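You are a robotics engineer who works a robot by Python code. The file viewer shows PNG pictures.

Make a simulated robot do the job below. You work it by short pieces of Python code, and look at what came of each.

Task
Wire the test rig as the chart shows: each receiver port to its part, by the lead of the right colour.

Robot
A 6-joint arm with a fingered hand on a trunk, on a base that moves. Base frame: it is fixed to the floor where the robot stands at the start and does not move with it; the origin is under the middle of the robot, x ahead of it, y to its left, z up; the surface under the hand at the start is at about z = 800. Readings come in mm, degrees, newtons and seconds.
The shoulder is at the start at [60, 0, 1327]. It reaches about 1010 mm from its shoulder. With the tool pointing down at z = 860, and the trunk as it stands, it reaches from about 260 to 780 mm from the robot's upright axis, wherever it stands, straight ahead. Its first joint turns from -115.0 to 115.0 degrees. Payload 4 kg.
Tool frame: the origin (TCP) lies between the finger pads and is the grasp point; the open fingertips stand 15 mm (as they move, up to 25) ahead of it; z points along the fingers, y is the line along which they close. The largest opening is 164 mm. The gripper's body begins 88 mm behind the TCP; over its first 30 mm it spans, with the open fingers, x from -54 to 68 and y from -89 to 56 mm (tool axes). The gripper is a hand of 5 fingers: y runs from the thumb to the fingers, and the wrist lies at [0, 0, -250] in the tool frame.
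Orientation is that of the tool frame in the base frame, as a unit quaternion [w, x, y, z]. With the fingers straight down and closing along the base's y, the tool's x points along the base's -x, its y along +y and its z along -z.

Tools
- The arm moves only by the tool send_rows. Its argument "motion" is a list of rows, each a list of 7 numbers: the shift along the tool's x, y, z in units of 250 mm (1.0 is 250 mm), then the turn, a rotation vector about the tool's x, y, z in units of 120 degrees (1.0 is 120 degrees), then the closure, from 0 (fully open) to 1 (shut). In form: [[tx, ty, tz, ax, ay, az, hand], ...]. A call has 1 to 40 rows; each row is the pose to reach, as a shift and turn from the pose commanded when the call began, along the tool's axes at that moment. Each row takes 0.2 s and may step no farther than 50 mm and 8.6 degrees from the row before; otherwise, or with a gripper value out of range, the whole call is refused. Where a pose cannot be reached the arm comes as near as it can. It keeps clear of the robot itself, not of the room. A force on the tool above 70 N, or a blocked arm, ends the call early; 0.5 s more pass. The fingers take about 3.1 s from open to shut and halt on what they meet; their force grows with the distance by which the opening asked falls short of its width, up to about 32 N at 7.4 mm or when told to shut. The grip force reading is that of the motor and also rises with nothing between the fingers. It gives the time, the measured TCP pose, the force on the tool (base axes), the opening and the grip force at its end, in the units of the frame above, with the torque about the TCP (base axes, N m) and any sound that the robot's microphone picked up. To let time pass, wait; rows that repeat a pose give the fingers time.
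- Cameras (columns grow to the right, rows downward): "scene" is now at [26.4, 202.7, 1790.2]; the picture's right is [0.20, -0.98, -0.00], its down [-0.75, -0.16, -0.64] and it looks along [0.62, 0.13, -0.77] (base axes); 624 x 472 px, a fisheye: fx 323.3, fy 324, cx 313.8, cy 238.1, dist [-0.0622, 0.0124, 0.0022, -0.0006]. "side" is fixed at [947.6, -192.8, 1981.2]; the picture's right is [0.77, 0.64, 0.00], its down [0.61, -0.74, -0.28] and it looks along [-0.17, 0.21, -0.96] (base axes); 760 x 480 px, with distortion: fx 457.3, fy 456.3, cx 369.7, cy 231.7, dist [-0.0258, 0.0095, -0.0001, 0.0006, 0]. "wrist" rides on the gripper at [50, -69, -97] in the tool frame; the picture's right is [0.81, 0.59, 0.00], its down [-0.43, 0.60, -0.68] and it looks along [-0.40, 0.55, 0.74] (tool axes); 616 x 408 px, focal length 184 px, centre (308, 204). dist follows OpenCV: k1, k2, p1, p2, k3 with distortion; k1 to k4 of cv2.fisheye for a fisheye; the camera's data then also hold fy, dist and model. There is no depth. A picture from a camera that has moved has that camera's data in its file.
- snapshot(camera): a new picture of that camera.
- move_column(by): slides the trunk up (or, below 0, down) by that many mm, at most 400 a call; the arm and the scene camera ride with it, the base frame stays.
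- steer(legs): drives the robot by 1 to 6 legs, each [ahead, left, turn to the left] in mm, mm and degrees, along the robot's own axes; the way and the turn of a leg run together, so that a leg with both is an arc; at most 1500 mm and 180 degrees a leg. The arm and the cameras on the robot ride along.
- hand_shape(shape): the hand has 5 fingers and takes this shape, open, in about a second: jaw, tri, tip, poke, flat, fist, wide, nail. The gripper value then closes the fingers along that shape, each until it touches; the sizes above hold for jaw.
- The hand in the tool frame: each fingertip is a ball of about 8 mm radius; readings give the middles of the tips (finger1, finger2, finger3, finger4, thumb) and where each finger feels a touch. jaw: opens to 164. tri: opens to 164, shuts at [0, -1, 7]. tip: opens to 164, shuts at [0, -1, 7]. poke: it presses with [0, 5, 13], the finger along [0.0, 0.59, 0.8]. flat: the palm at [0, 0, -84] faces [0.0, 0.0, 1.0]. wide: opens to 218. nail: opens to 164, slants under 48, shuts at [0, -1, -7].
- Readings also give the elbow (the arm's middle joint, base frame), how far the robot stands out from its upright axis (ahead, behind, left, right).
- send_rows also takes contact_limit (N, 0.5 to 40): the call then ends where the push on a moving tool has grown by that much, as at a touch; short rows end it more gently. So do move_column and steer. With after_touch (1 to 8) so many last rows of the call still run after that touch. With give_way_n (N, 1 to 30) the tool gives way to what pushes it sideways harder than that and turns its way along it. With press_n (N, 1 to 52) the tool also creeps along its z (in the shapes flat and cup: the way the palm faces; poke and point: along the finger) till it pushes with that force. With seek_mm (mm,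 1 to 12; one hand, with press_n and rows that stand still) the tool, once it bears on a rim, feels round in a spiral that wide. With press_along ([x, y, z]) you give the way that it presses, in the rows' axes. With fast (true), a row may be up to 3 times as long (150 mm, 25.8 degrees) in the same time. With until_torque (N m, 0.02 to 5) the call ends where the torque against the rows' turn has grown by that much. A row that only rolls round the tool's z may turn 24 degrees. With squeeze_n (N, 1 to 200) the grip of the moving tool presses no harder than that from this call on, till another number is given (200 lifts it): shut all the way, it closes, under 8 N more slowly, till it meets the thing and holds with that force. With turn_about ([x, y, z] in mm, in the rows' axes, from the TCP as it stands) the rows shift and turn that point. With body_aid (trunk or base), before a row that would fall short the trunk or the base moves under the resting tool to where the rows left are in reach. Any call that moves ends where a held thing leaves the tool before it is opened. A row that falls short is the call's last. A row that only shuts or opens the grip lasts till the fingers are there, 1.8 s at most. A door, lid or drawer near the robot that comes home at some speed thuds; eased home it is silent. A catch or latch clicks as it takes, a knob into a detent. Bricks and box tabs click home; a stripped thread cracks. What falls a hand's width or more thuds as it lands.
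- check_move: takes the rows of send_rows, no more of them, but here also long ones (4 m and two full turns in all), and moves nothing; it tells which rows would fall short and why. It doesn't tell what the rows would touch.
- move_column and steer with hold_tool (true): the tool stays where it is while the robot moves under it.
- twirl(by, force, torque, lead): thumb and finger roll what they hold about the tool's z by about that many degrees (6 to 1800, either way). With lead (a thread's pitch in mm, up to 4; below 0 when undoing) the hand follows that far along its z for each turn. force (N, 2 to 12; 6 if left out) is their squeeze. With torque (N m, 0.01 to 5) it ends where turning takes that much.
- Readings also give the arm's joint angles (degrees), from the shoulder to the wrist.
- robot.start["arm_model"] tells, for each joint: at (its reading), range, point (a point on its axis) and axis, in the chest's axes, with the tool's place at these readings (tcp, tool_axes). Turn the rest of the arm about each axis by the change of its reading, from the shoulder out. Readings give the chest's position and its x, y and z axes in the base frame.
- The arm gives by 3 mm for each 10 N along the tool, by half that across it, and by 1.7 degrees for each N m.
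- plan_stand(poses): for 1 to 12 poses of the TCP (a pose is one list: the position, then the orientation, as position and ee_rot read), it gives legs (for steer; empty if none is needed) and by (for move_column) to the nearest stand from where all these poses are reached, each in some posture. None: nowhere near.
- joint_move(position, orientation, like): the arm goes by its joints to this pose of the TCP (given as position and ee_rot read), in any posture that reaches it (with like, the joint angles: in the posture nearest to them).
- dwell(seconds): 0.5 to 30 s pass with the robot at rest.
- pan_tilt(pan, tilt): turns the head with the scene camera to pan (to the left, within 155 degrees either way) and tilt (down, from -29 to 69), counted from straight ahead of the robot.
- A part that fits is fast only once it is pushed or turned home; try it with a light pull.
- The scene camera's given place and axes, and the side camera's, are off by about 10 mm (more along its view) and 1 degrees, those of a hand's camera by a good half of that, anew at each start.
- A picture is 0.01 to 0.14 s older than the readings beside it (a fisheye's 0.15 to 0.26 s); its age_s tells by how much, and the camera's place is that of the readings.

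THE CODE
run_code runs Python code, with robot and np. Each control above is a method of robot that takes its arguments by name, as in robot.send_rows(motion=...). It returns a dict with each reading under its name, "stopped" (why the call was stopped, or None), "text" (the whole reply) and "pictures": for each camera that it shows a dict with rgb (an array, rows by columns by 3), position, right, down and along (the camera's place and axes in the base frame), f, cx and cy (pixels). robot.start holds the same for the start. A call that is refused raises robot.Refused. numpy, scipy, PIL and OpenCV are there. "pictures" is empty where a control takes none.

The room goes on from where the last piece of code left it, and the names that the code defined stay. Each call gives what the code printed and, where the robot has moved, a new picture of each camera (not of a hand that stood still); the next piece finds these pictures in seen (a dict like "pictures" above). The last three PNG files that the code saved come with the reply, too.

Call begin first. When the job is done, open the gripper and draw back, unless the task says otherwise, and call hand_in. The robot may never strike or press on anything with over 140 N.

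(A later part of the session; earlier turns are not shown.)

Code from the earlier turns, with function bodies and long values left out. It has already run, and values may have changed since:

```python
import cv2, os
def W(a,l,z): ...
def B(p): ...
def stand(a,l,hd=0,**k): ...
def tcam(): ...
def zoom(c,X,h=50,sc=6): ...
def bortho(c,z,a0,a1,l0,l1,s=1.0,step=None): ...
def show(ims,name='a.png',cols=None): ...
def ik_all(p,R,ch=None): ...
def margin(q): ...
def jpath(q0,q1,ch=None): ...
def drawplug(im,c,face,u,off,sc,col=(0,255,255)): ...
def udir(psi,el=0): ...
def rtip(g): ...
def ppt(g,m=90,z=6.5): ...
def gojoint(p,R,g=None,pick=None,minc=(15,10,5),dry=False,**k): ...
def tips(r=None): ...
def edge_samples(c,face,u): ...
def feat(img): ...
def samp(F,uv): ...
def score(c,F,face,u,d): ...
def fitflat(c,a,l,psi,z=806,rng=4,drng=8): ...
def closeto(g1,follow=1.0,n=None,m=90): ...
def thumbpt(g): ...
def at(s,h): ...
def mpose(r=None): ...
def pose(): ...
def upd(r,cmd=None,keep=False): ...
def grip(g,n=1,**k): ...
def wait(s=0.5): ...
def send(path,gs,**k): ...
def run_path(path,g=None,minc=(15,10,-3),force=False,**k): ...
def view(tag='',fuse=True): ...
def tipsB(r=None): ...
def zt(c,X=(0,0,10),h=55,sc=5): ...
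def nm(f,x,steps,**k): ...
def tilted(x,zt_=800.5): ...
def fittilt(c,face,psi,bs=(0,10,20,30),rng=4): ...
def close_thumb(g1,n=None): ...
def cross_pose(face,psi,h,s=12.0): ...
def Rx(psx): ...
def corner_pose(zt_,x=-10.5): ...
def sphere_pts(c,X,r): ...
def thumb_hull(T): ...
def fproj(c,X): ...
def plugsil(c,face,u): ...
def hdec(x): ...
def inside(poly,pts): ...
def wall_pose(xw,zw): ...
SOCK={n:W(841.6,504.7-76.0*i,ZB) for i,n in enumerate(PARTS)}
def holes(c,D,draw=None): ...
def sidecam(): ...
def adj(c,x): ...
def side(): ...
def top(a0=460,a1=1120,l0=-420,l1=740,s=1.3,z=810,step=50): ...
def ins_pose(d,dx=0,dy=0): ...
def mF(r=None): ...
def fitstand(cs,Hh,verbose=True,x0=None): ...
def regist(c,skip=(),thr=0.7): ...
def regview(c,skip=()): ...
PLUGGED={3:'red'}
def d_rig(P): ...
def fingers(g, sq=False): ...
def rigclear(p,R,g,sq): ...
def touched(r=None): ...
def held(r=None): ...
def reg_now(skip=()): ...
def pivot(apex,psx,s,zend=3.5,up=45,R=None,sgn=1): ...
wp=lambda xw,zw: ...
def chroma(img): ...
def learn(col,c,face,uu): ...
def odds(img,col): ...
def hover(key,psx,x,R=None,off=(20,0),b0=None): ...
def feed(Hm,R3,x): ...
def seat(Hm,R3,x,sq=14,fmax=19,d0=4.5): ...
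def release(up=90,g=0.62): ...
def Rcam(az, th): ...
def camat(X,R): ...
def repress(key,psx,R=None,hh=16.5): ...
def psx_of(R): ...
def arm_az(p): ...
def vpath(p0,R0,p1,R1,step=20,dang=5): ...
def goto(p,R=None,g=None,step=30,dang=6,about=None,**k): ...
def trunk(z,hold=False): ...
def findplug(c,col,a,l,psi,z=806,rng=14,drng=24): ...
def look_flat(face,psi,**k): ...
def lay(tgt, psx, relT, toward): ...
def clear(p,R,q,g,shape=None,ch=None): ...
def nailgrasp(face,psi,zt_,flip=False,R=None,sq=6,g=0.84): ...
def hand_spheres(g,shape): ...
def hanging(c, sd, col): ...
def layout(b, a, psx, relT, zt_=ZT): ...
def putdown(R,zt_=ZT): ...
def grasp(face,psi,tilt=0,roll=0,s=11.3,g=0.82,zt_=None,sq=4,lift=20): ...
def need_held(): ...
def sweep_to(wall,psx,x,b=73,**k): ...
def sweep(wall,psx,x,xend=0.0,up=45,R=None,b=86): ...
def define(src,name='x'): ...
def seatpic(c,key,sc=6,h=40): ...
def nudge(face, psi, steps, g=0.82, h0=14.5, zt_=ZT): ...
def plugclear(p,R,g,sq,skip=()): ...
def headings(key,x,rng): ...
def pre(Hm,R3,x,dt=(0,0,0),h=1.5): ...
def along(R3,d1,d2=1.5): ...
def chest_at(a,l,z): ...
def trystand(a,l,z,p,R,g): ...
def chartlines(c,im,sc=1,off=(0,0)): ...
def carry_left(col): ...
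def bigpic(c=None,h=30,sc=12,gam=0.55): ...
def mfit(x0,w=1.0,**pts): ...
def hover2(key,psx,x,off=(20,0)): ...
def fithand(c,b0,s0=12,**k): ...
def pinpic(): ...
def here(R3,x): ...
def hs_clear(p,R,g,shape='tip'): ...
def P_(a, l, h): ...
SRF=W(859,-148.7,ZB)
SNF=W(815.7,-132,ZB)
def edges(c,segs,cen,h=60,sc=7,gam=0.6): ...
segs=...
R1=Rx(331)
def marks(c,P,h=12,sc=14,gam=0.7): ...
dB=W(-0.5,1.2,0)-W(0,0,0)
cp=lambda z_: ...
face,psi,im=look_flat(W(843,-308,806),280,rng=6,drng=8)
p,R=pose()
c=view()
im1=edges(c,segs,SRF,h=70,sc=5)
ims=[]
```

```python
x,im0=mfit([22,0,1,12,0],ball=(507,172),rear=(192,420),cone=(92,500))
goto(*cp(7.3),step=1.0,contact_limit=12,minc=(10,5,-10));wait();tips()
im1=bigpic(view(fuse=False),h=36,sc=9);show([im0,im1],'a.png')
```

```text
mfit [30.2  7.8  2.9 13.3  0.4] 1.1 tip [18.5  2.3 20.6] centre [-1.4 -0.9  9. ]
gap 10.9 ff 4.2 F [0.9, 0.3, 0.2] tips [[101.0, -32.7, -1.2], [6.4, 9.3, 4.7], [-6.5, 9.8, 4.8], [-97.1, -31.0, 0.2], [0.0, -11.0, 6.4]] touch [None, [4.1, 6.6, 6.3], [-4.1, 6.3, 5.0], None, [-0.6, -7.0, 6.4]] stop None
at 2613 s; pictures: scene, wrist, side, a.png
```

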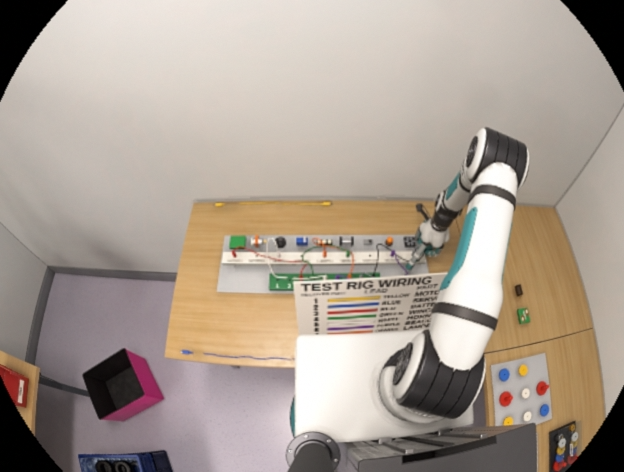

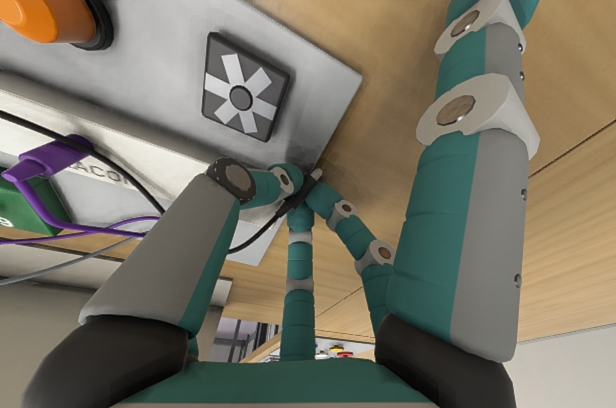

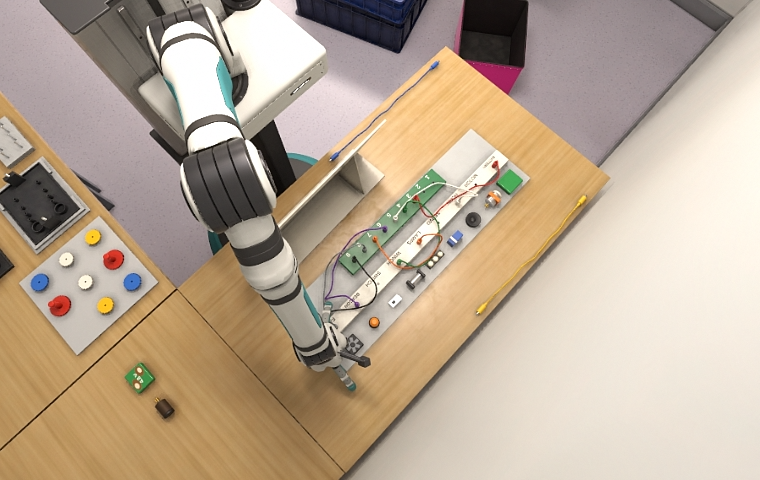

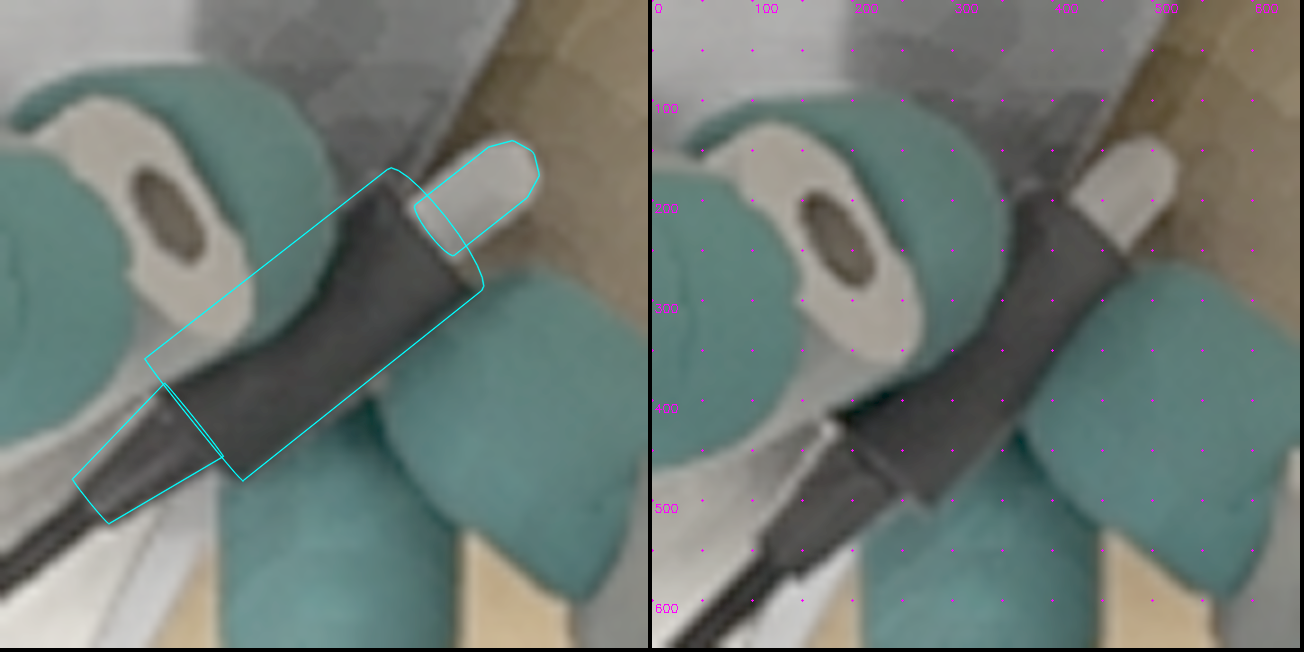

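```python
x,im0=mfit([40,0,0,13,1],ball=(490,170),rear=(225,460),cone=(128,562))
goto(*cp(5.7),step=1.0,contact_limit=12,minc=(10,5,-10));wait();tips()
p,_=pose();goto(p+[0,0,12]+R1@np.array([1.0,0,0]),R1,step=3);goto(*cp(50),step=9);need_held()
im1=bigpic(view(),h=36,sc=9);show([im0,im1],'a.png');tips()
```

```text
mfit [41.3  3.6 -0.6 12.5  1. ] 3.0 tip [17.3  1.1 20.8] centre [ 0.4 -0.3  6. ]
gap 10.9 ff 4.6 F [0.7, 0.1, 0.7] tips [[101.0, -32.7, -1.2], [6.4, 9.3, 4.7], [-6.5, 9.8, 4.8], [-97.1, -31.0, 0.2], [0.0, -11.0, 6.4]] touch [None, [5.1, 5.6, 5.3], [-2.3, 6.2, 4.1], None, [-0.1, -6.9, 4.9]] stop None
gap 10.5 ff 3.3 F [-0.1, 1.1, 0.9] tips [[101.0, -32.7, -1.2], [6.4, 9.3, 4.7], [-6.5, 9.8, 4.8], [-97.1, -31.0, 0.2], [0.0, -11.0, 6.4]] touch [None, [4.3, 6.1, 7.1], [-2.7, 6.8, 4.1], None, [0.5, -6.4, 4.5]] stop None
at 2617 s; pictures: scene, wrist, side, a.png
```

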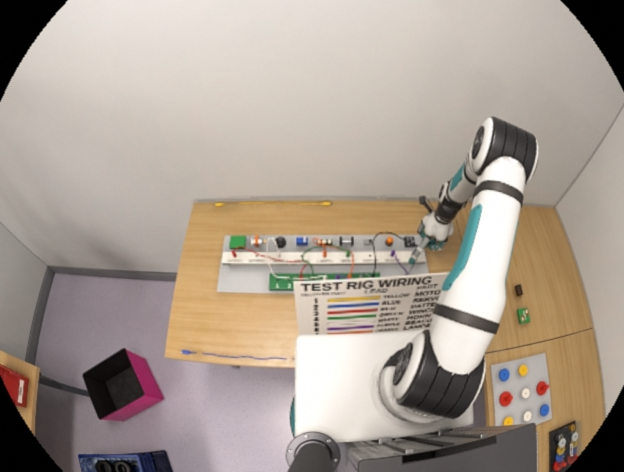

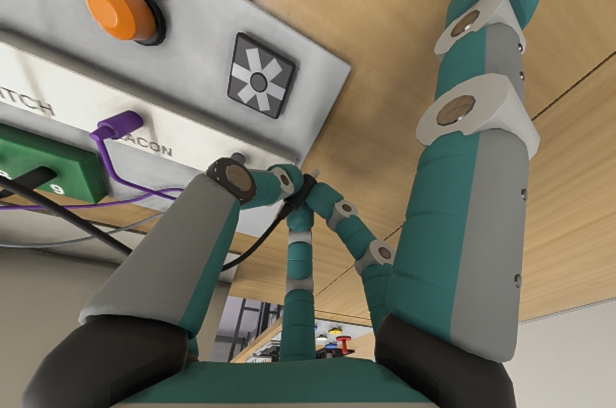

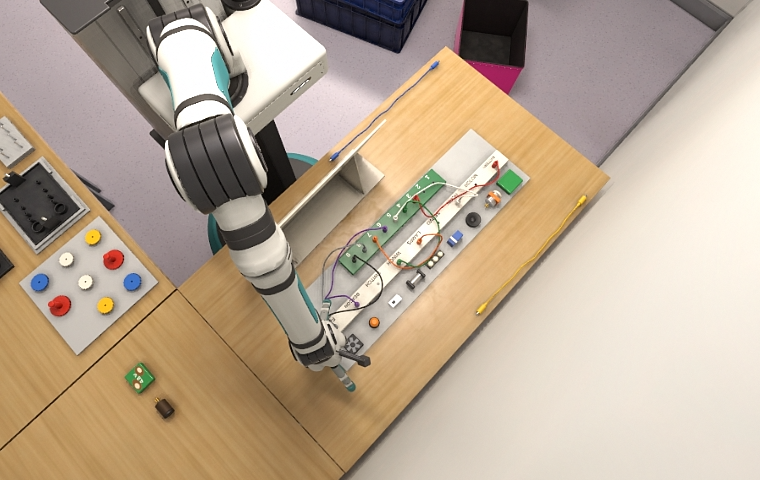

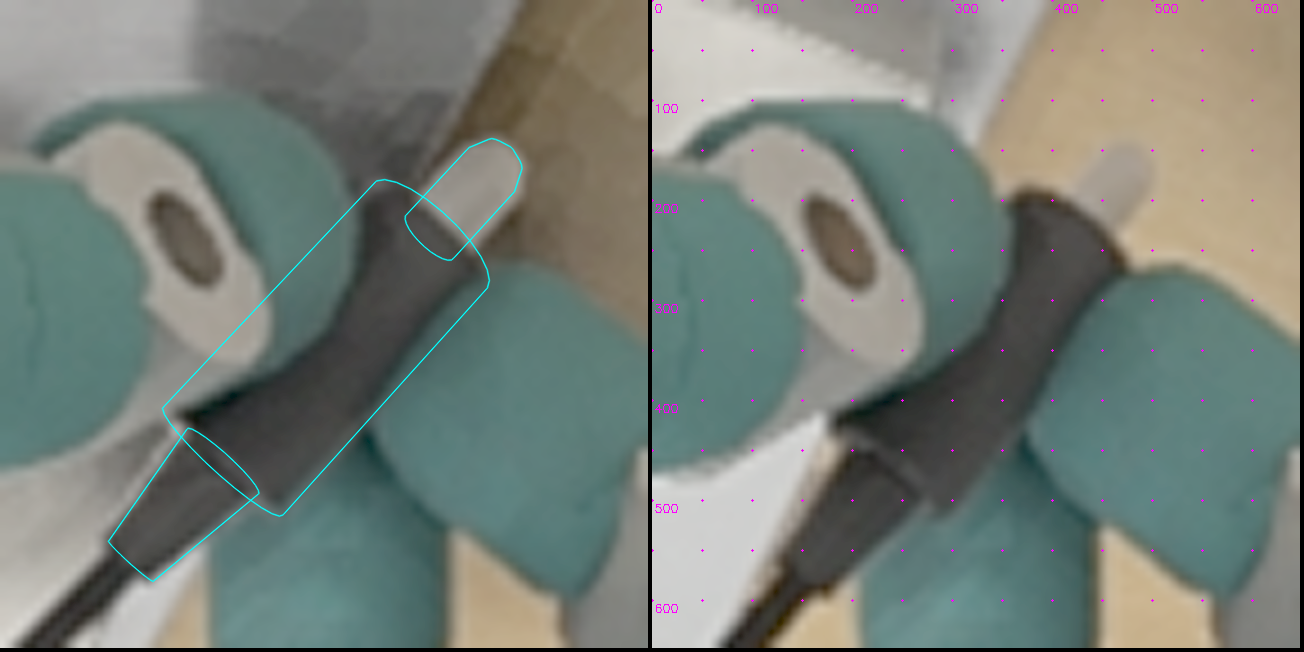

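```python
x,im0=mfit([46,0,0,12.5,1],ball=(472,175),rear=(235,472),cone=(153,580))
x1,im=sweep_to(SNF+dB,0,x,b=82,up=55)
show([im0,im],'a.png');tips()
```

```text
mfit [48.9  3.2 -1.  12.   1.3] 2.0 tip [15.2  1.2 22.4] centre [0.7 0.  5.8]
reg None
hc [13.5  1.1 20.5] z0 17.6 xend 6.0 rig clear [6.5 7.1] [3.1 8.1]
gap 8.4 ff 4.4 F [0.3, -0.3, -0.2] tips [[99.0, -31.5, 0.1], [6.9, 8.2, 6.0], [-7.2, 9.1, 6.3], [-99.1, -32.6, -0.3], [-0.3, -10.7, 6.0]] touch [None, [4.3, 4.1, 6.0], [-2.4, 5.2, 4.7], None, [-0.5, -5.5, 6.2]] stop None
at 2626 s; pictures: scene, wrist, side, a.png
```

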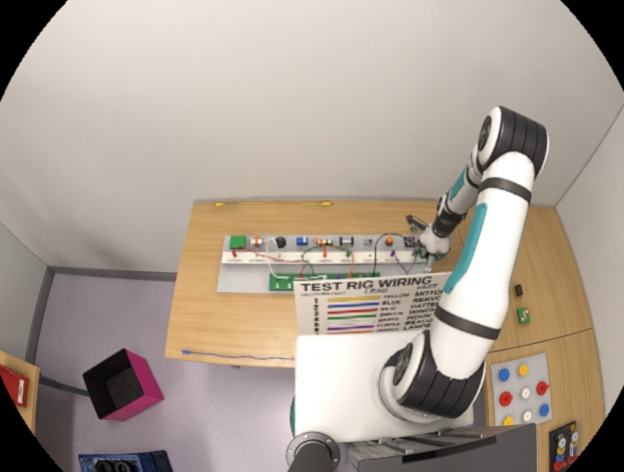

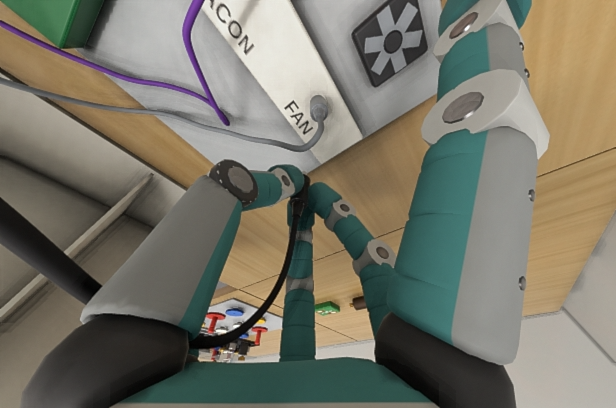

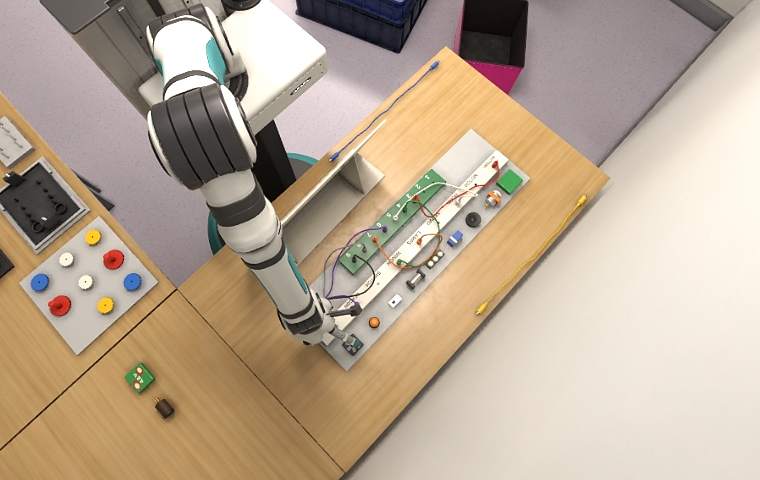

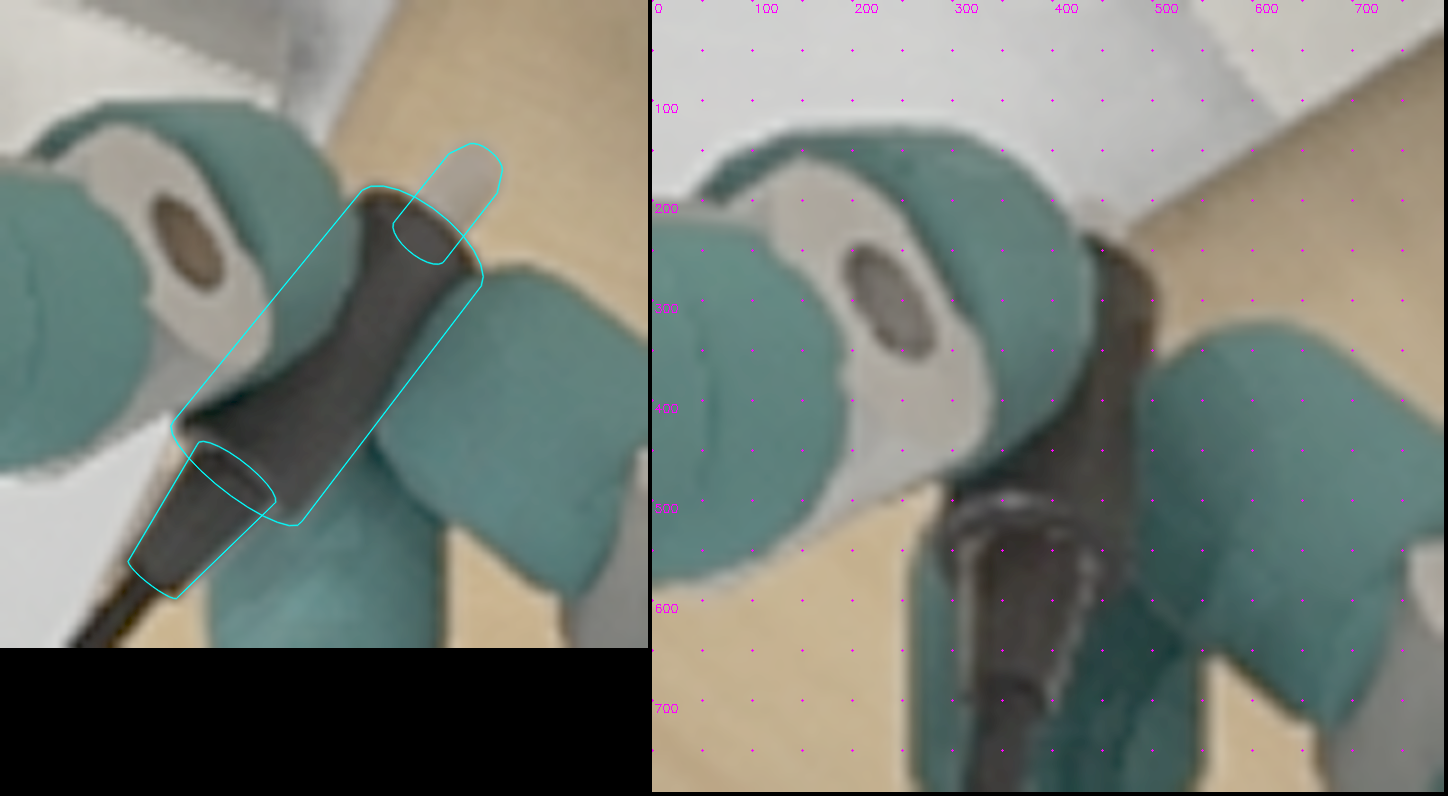

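```python
x,im0=mfit([80,0,0,13.5,2.5],ball=(445,228),rear=(383,560),cone=(360,703))
p,R=pose();goto(W(810,-115,960),R,step=12);need_held()
goto(W(835,0,980),Rx(88),step=9,dang=5);need_held()
Hm,R3,c=hover2('SWITCH',88,x)
im=bigpic(view(fuse=False),h=36,sc=11)
show([im,zt(c,h=90,sc=4)],'a.png');tips()
```

```text
mfit [81.8 -1.7 -0.6 12.8  1.8] 5.4 tip [ 3.9 -0.1 29. ] centre [0.6 0.5 6.4]
reg (array([0.7, 0.2]), 1)
hole SWITCH [0. 0.] 1.67
gap 6.9 ff 4.4 F [-0.4, -0.6, 0.1] tips [[98.6, -31.7, 0.4], [5.4, 8.2, 5.8], [-7.2, 9.1, 6.3], [-99.1, -32.6, -0.3], [-0.3, -10.7, 6.0]] touch [None, [3.5, 4.7, 5.8], [-2.8, 5.0, 6.1], None, [0.2, -6.8, 5.8]] stop None
at 2637 s; pictures: scene, wrist, side, a.png
```

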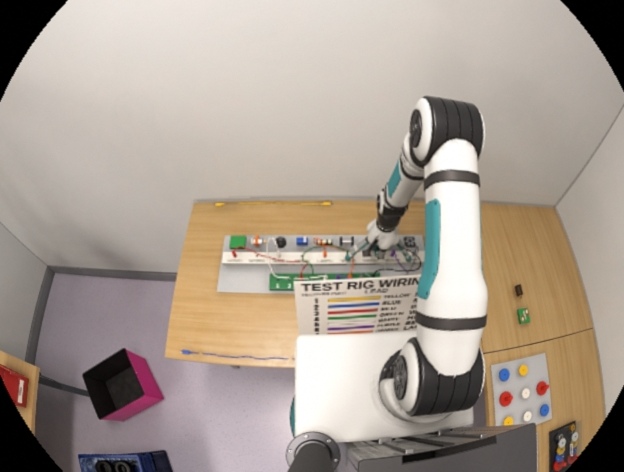

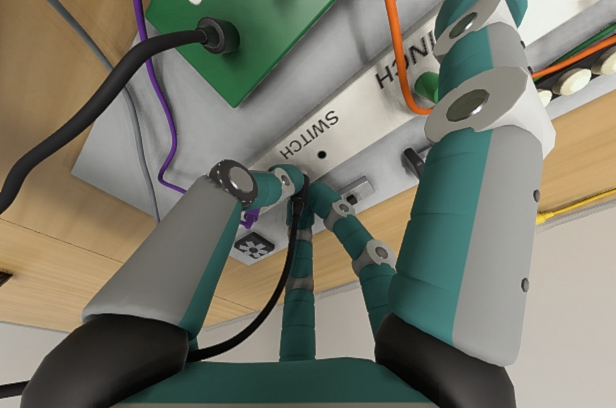

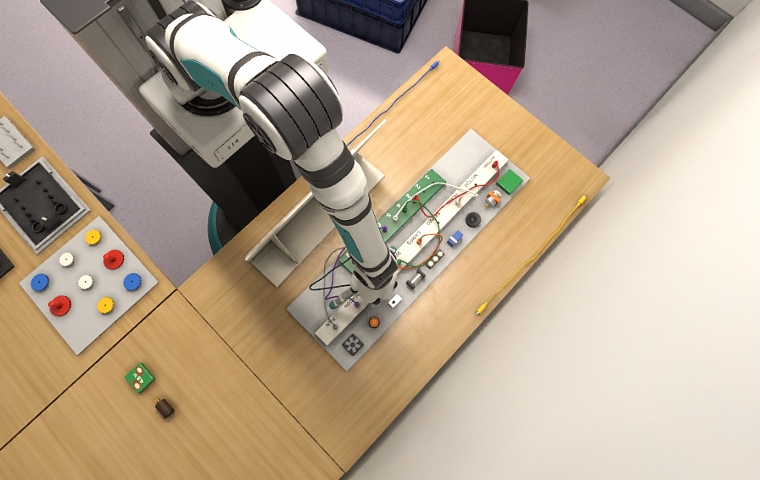

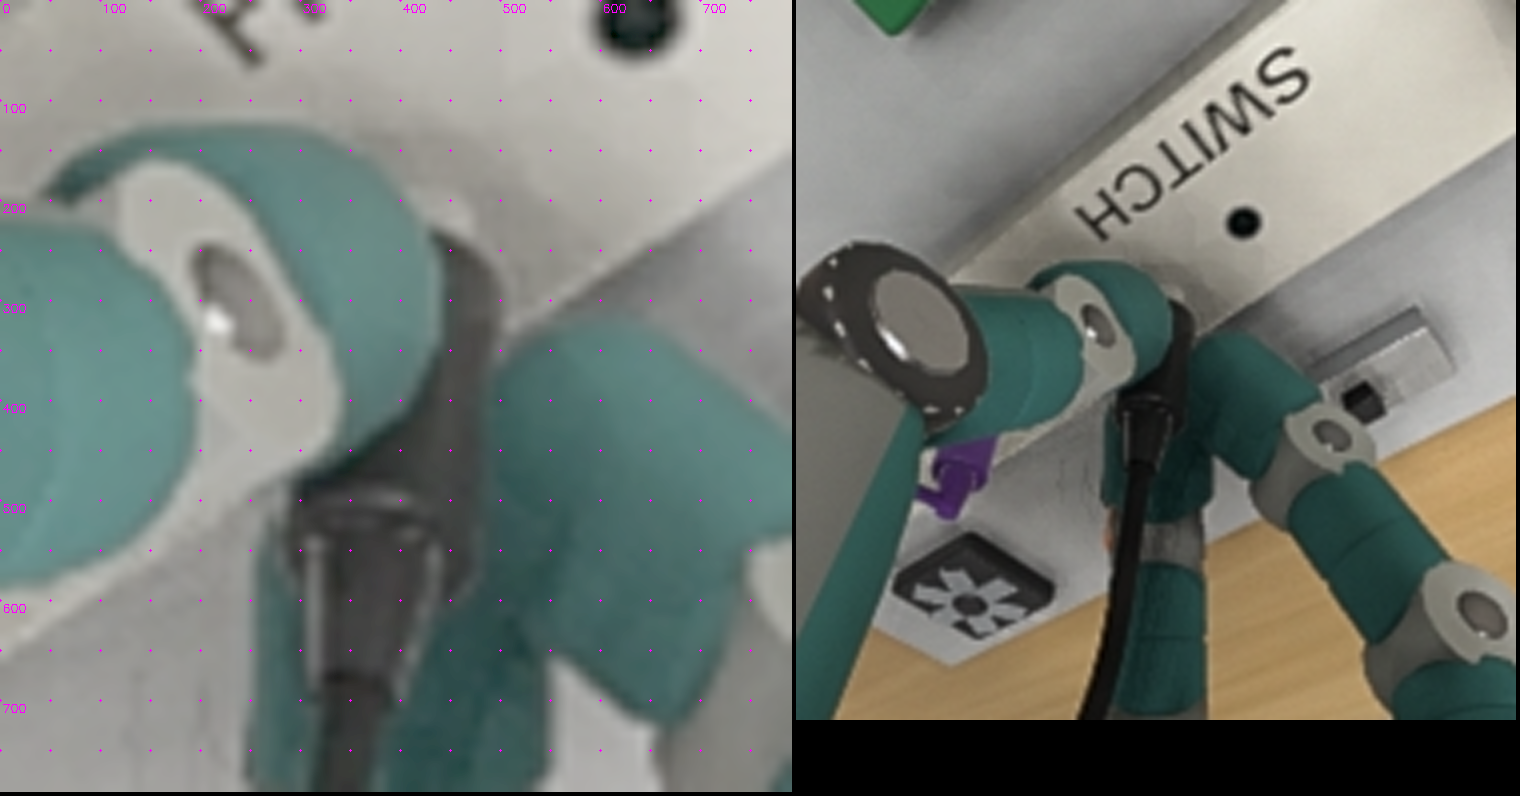

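```python
x,_=mfit(x,ball=(440,222),rear=(380,552),cone=(355,697))
ims=pre(Hm,R3,x);show(ims,'a.png');tips()
```

```text
mfit [81.7 -1.9 -0.3 13.3  1.6] 8.5 tip [ 3.7 -0.5 29.5] centre [0.3 0.3 6.5]
gap 6.9 ff 3.9 F [0.0, -0.5, -0.4] tips [[98.6, -31.7, 0.4], [5.4, 8.2, 5.8], [-7.2, 9.1, 6.3], [-99.1, -32.6, -0.3], [-0.3, -10.7, 6.0]] touch [None, [3.9, 5.4, 7.3], [-2.7, 5.4, 6.2], None, [0.1, -7.2, 5.4]] stop None
at 2640 s; pictures: scene, wrist, side, a.png
```

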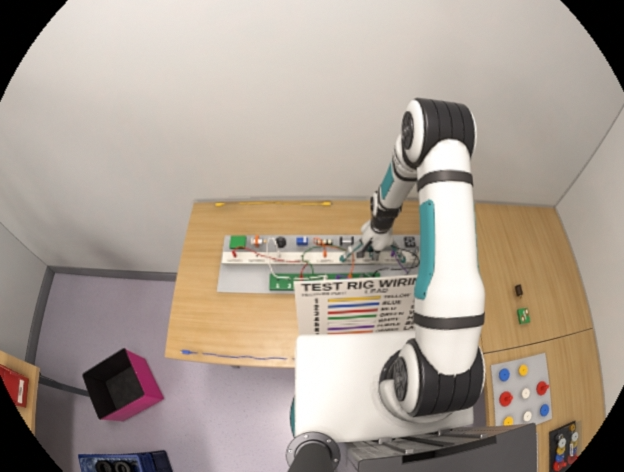

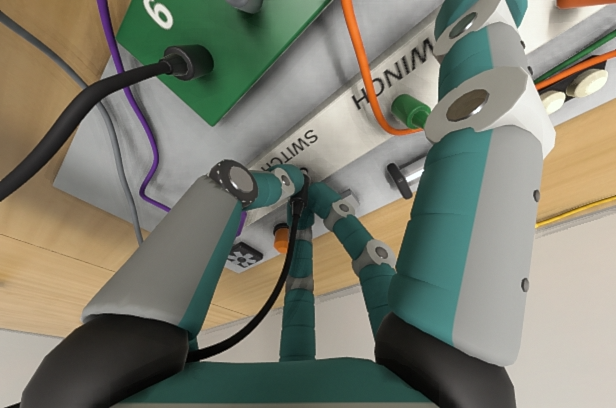

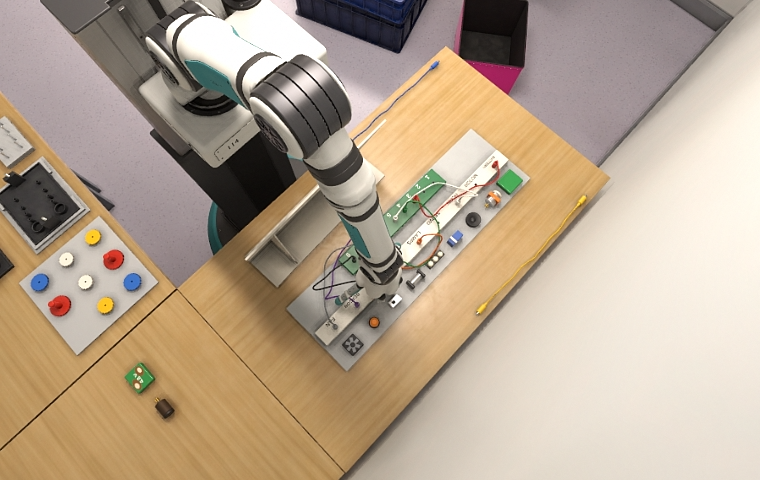

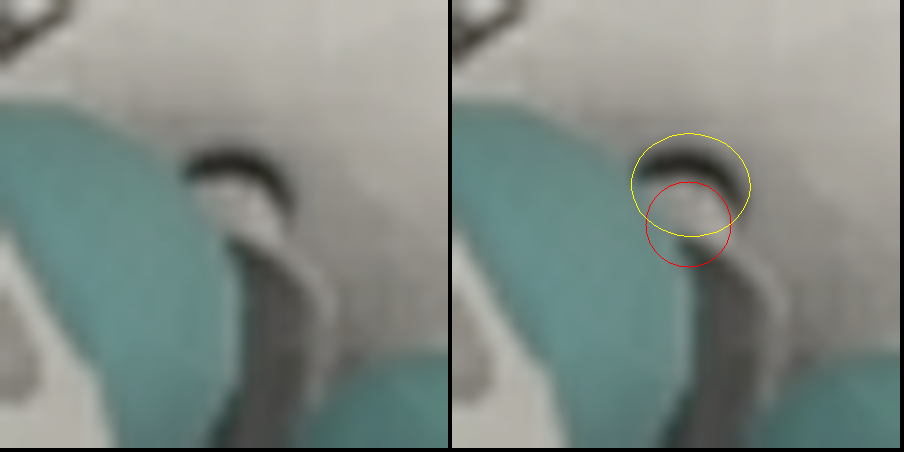

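```python
im=along(R3,(-0.5,0.8,4),1.5);F=mF();tips()
ims=[im]
if abs(F[2])<2.5:
    Hm=here(R3,x);print(B(Hm-SOCK['SWITCH']))
    dep,Fp=seat(Hm,R3,x);ims.append(bigpic(view(fuse=False),h=36,sc=7))
show(ims,'a.png')
```

```text
fed [ 0.6 -0.   1.9] None
gap 6.9 ff 3.9 F [0.7, -0.2, 2.0] tips [[98.6, -31.7, 0.4], [5.4, 8.2, 5.8], [-7.2, 9.1, 6.3], [-99.1, -32.6, -0.3], [-0.3, -10.7, 6.0]] touch [None, [3.6, 5.2, 5.9], [-2.5, 5.2, 5.3], None, [-0.9, -6.7, 6.4]] stop None
[ 0.8 -0.5  0. ]
upright [ 0.4 -0.1  2.5] None
  d 6.0 depth 6.1 F [ 0.5 -1.6  3.8] gap 6.9  
  d 7.5 depth 5.9 F [-0.3 -1.4  5.1] gap 6.9  
  d 9.0 depth 6.4 F [-0.7 -1.4  6. ] gap 6.9  
  d 10.5 depth 9.1 F [-1.2 -1.4  9.1] gap 7.0  
  d 11.7 depth 10.0 F [-1.2 -1.7  7.5] gap 7.0  
  d 13.2 depth 10.3 F [-0.9 -0.9  6.9] gap 7.0  
  d 14.7 depth 12.0 F [-1.5 -0.4  7.8] gap 7.0  
  d 16.2 depth 12.6 F [-2.7 -1.2 13.4] gap 6.9  
  d 17.4 depth 12.7 F [-3.  -0.3 13.6] gap 6.9  
  d 18.6 depth 12.9 F [-3.1  0.5 15.4] gap 6.9  
  d 19.8 depth 13.5 F [-2.8 -1.1 18.7] gap 7.6  
  d 21.0 depth 13.8 F [-3.1  0.  20.5] gap 7.7  
unloaded depth 11.8 F [-1.5  0.8  0.4]; pull -2.6 N; end [-2.2 -0.2  0.6]
at 2664 s; pictures: scene, wrist, side, a.png
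```

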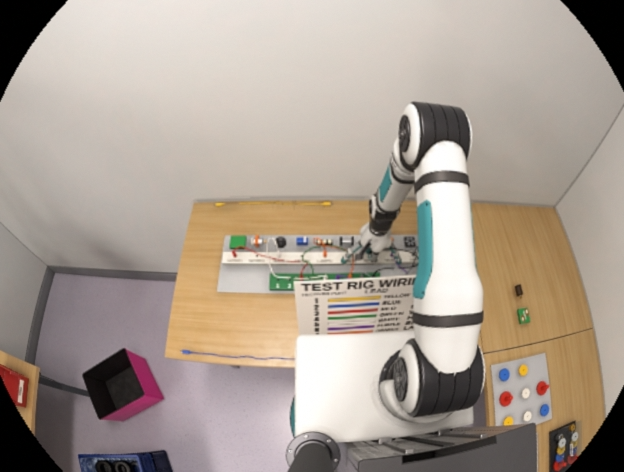

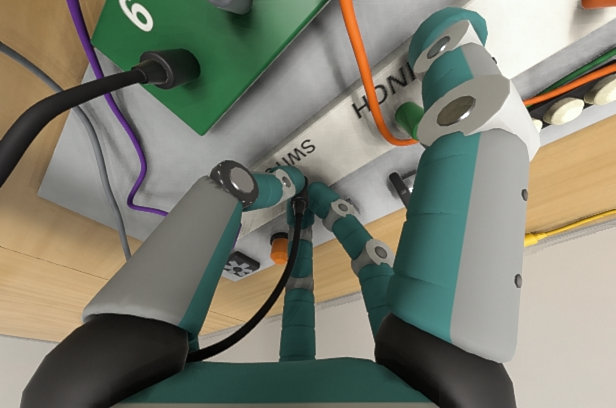

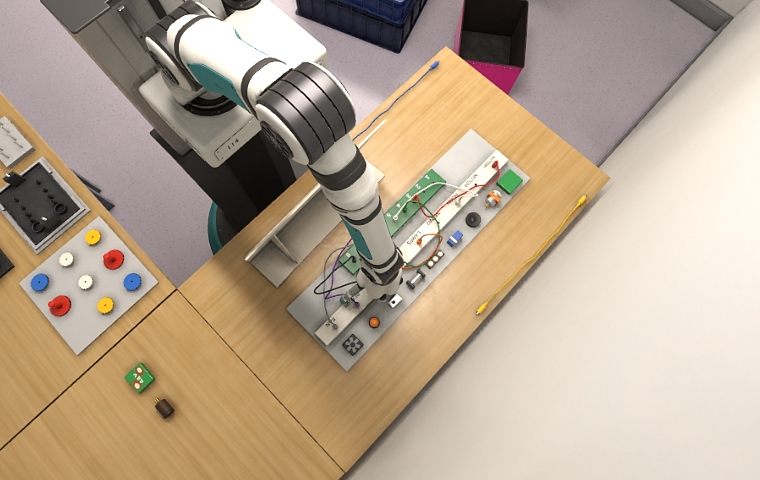

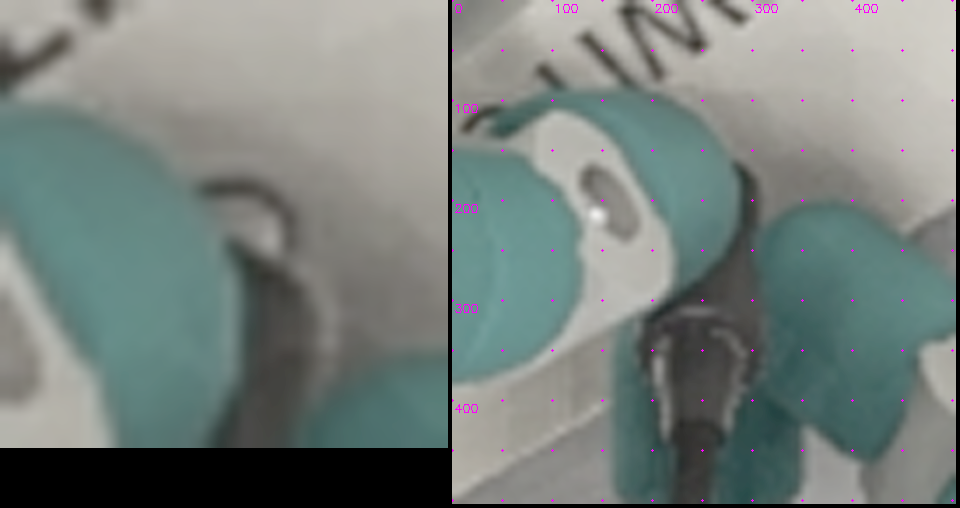

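```python
PLUGGED['SWITCH']='black'
c=release(up=150,g=0.66)
show(seatpic(c,'SWITCH')+[top(600,1000,-300,300,s=1.6)],'a.png')
```

```text
at 2673 s; pictures: scene, wrist, side, a.png
```

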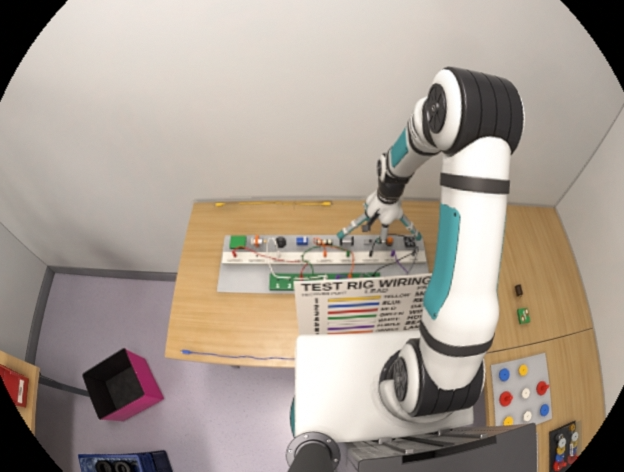

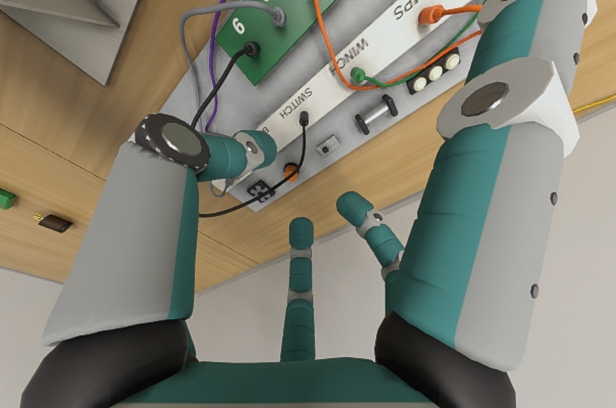

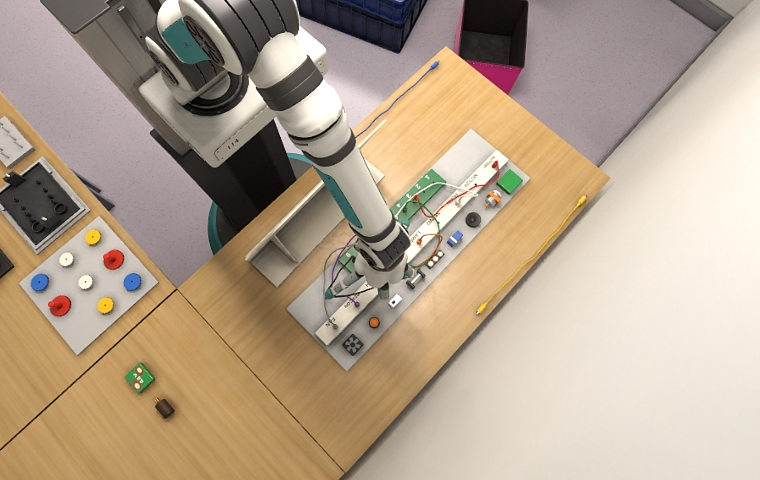

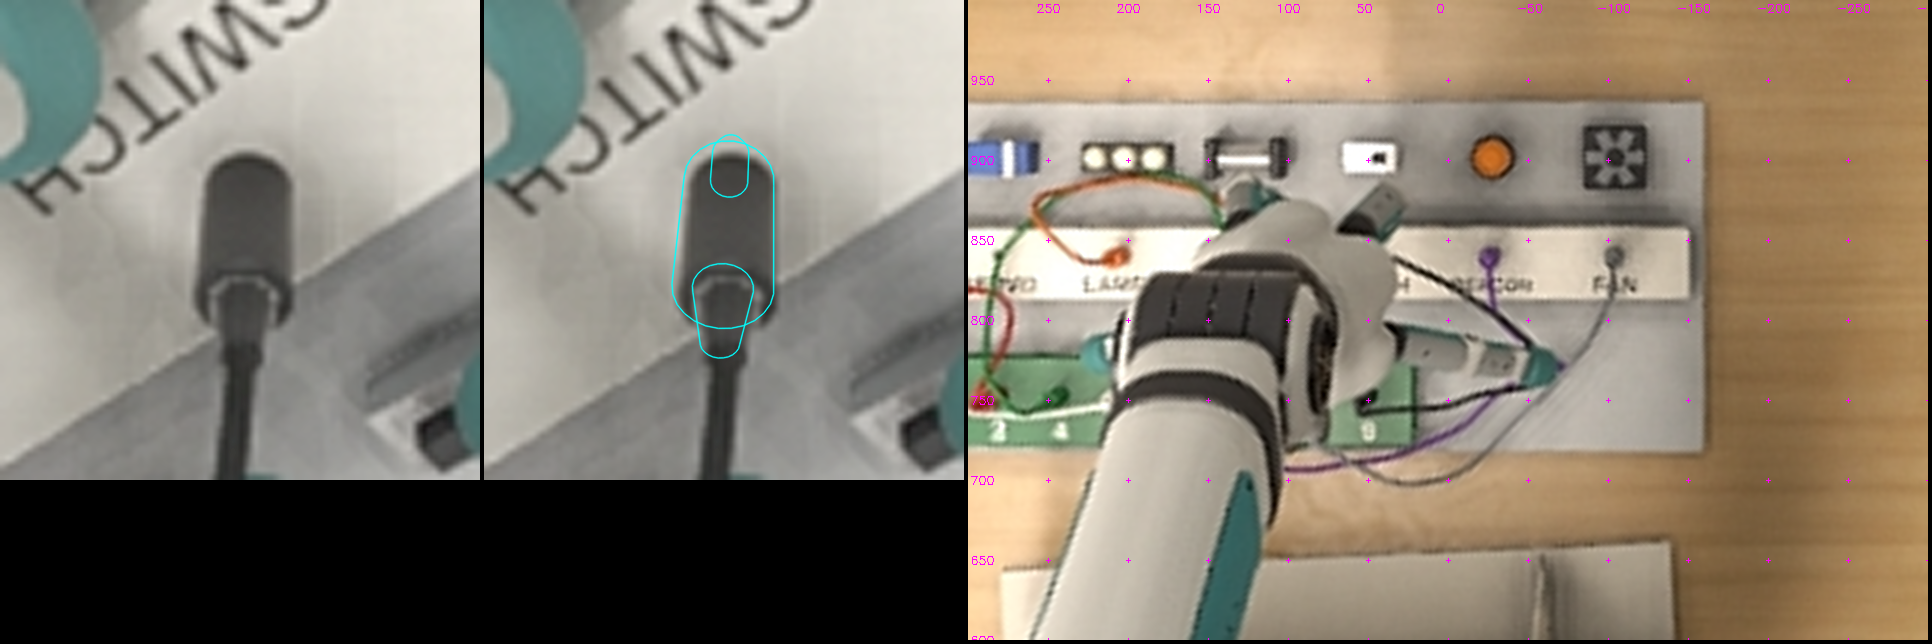

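```python
p,R=pose();goto(p+[0,0,80],R,step=10,contact_limit=4)
show([top(600,1000,-300,600,s=1.8)],'a.png')
```

```text
at 2677 s; pictures: scene, wrist, side, a.png
```

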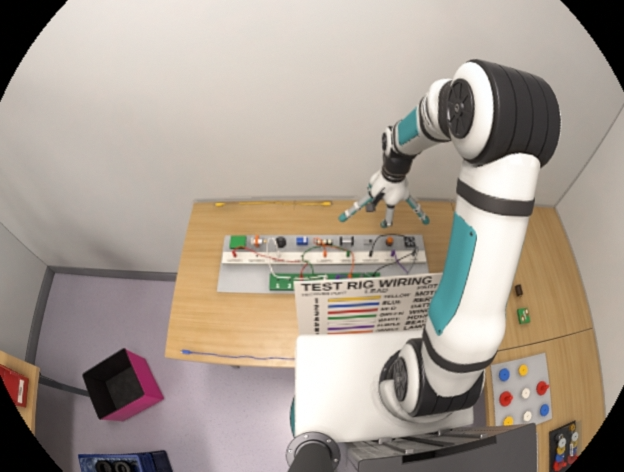

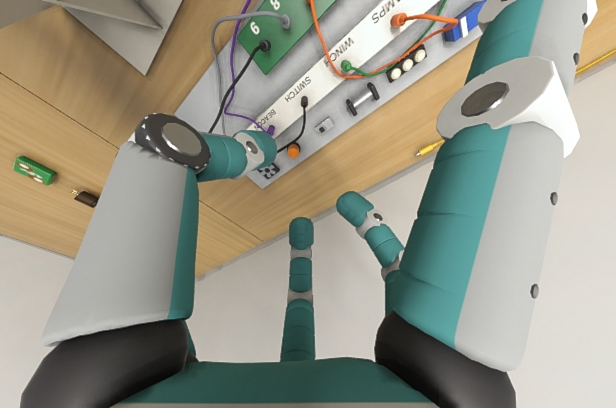

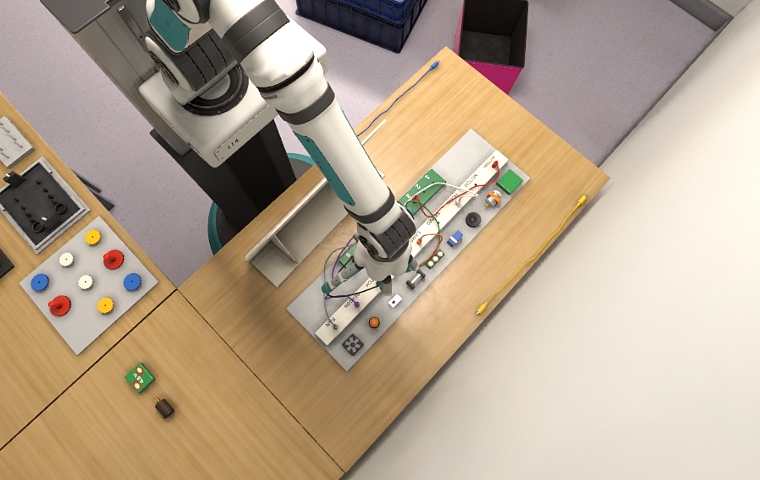

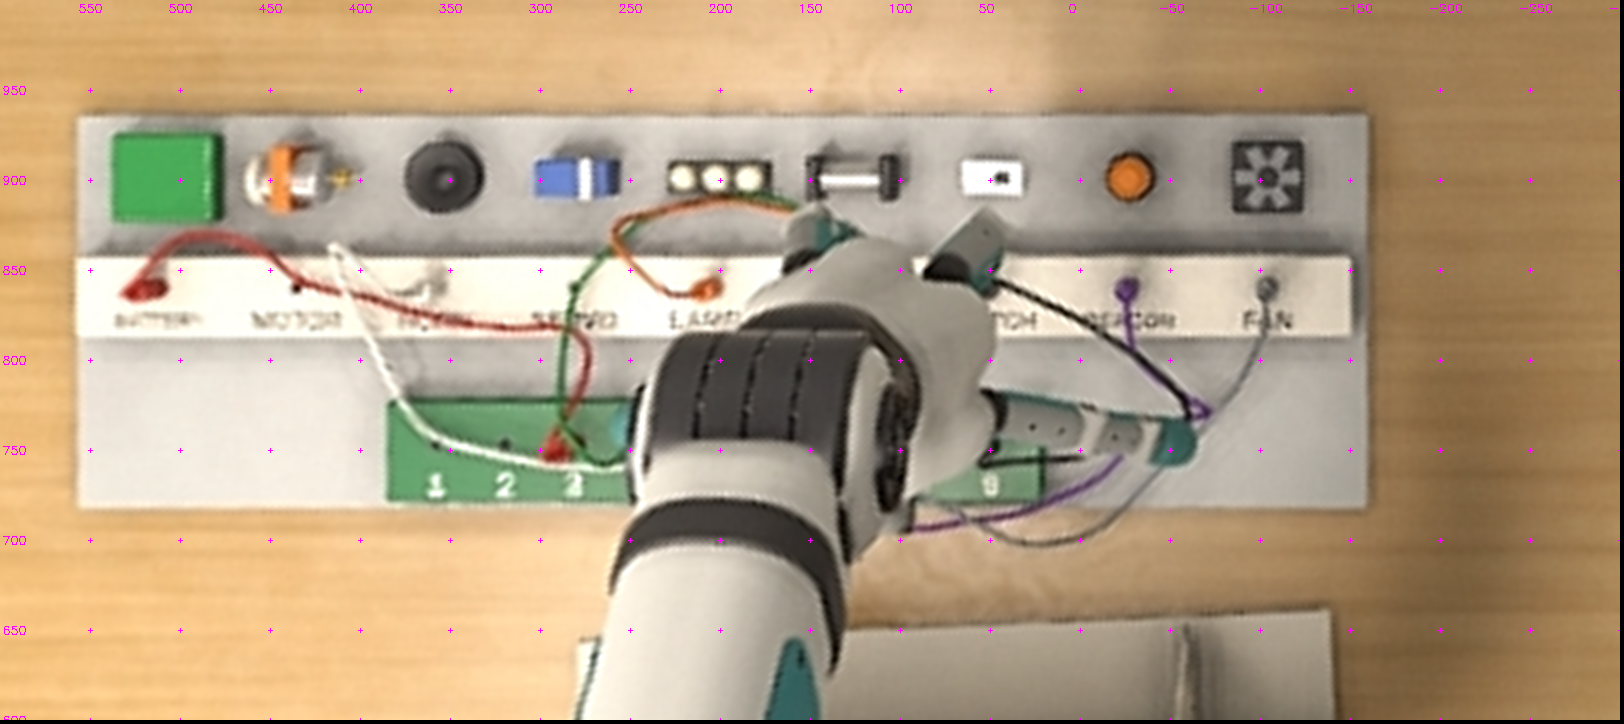

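```python
goto(W(830,150,1080),Rx(90),step=20,g=0.66)
stand(300,400)
VW=[]
for (a,l,z,psx) in [(830,340,1030,90),(850,380,1030,180),(800,330,1030,20)]:
    goto(W(a,l,z),Rx(psx),step=20,dang=7);wait();c=regview(view(),list(PLUGGED));print(c['reg']);VW.append(c)
show([cv2.resize(c['rgb'],None,fx=1.5,fy=1.5,interpolation=cv2.INTER_CUBIC) for c in VW],'a.png',cols=2)
```

```text
stand [297.7 389.2] 0.5 None
(array([0.4, 1. ]), 2)
(array([-0.1, -0.9]), 2)
(array([0.9, 0. ]), 1)
at 2694 s; pictures: scene, wrist, side, a.png
```

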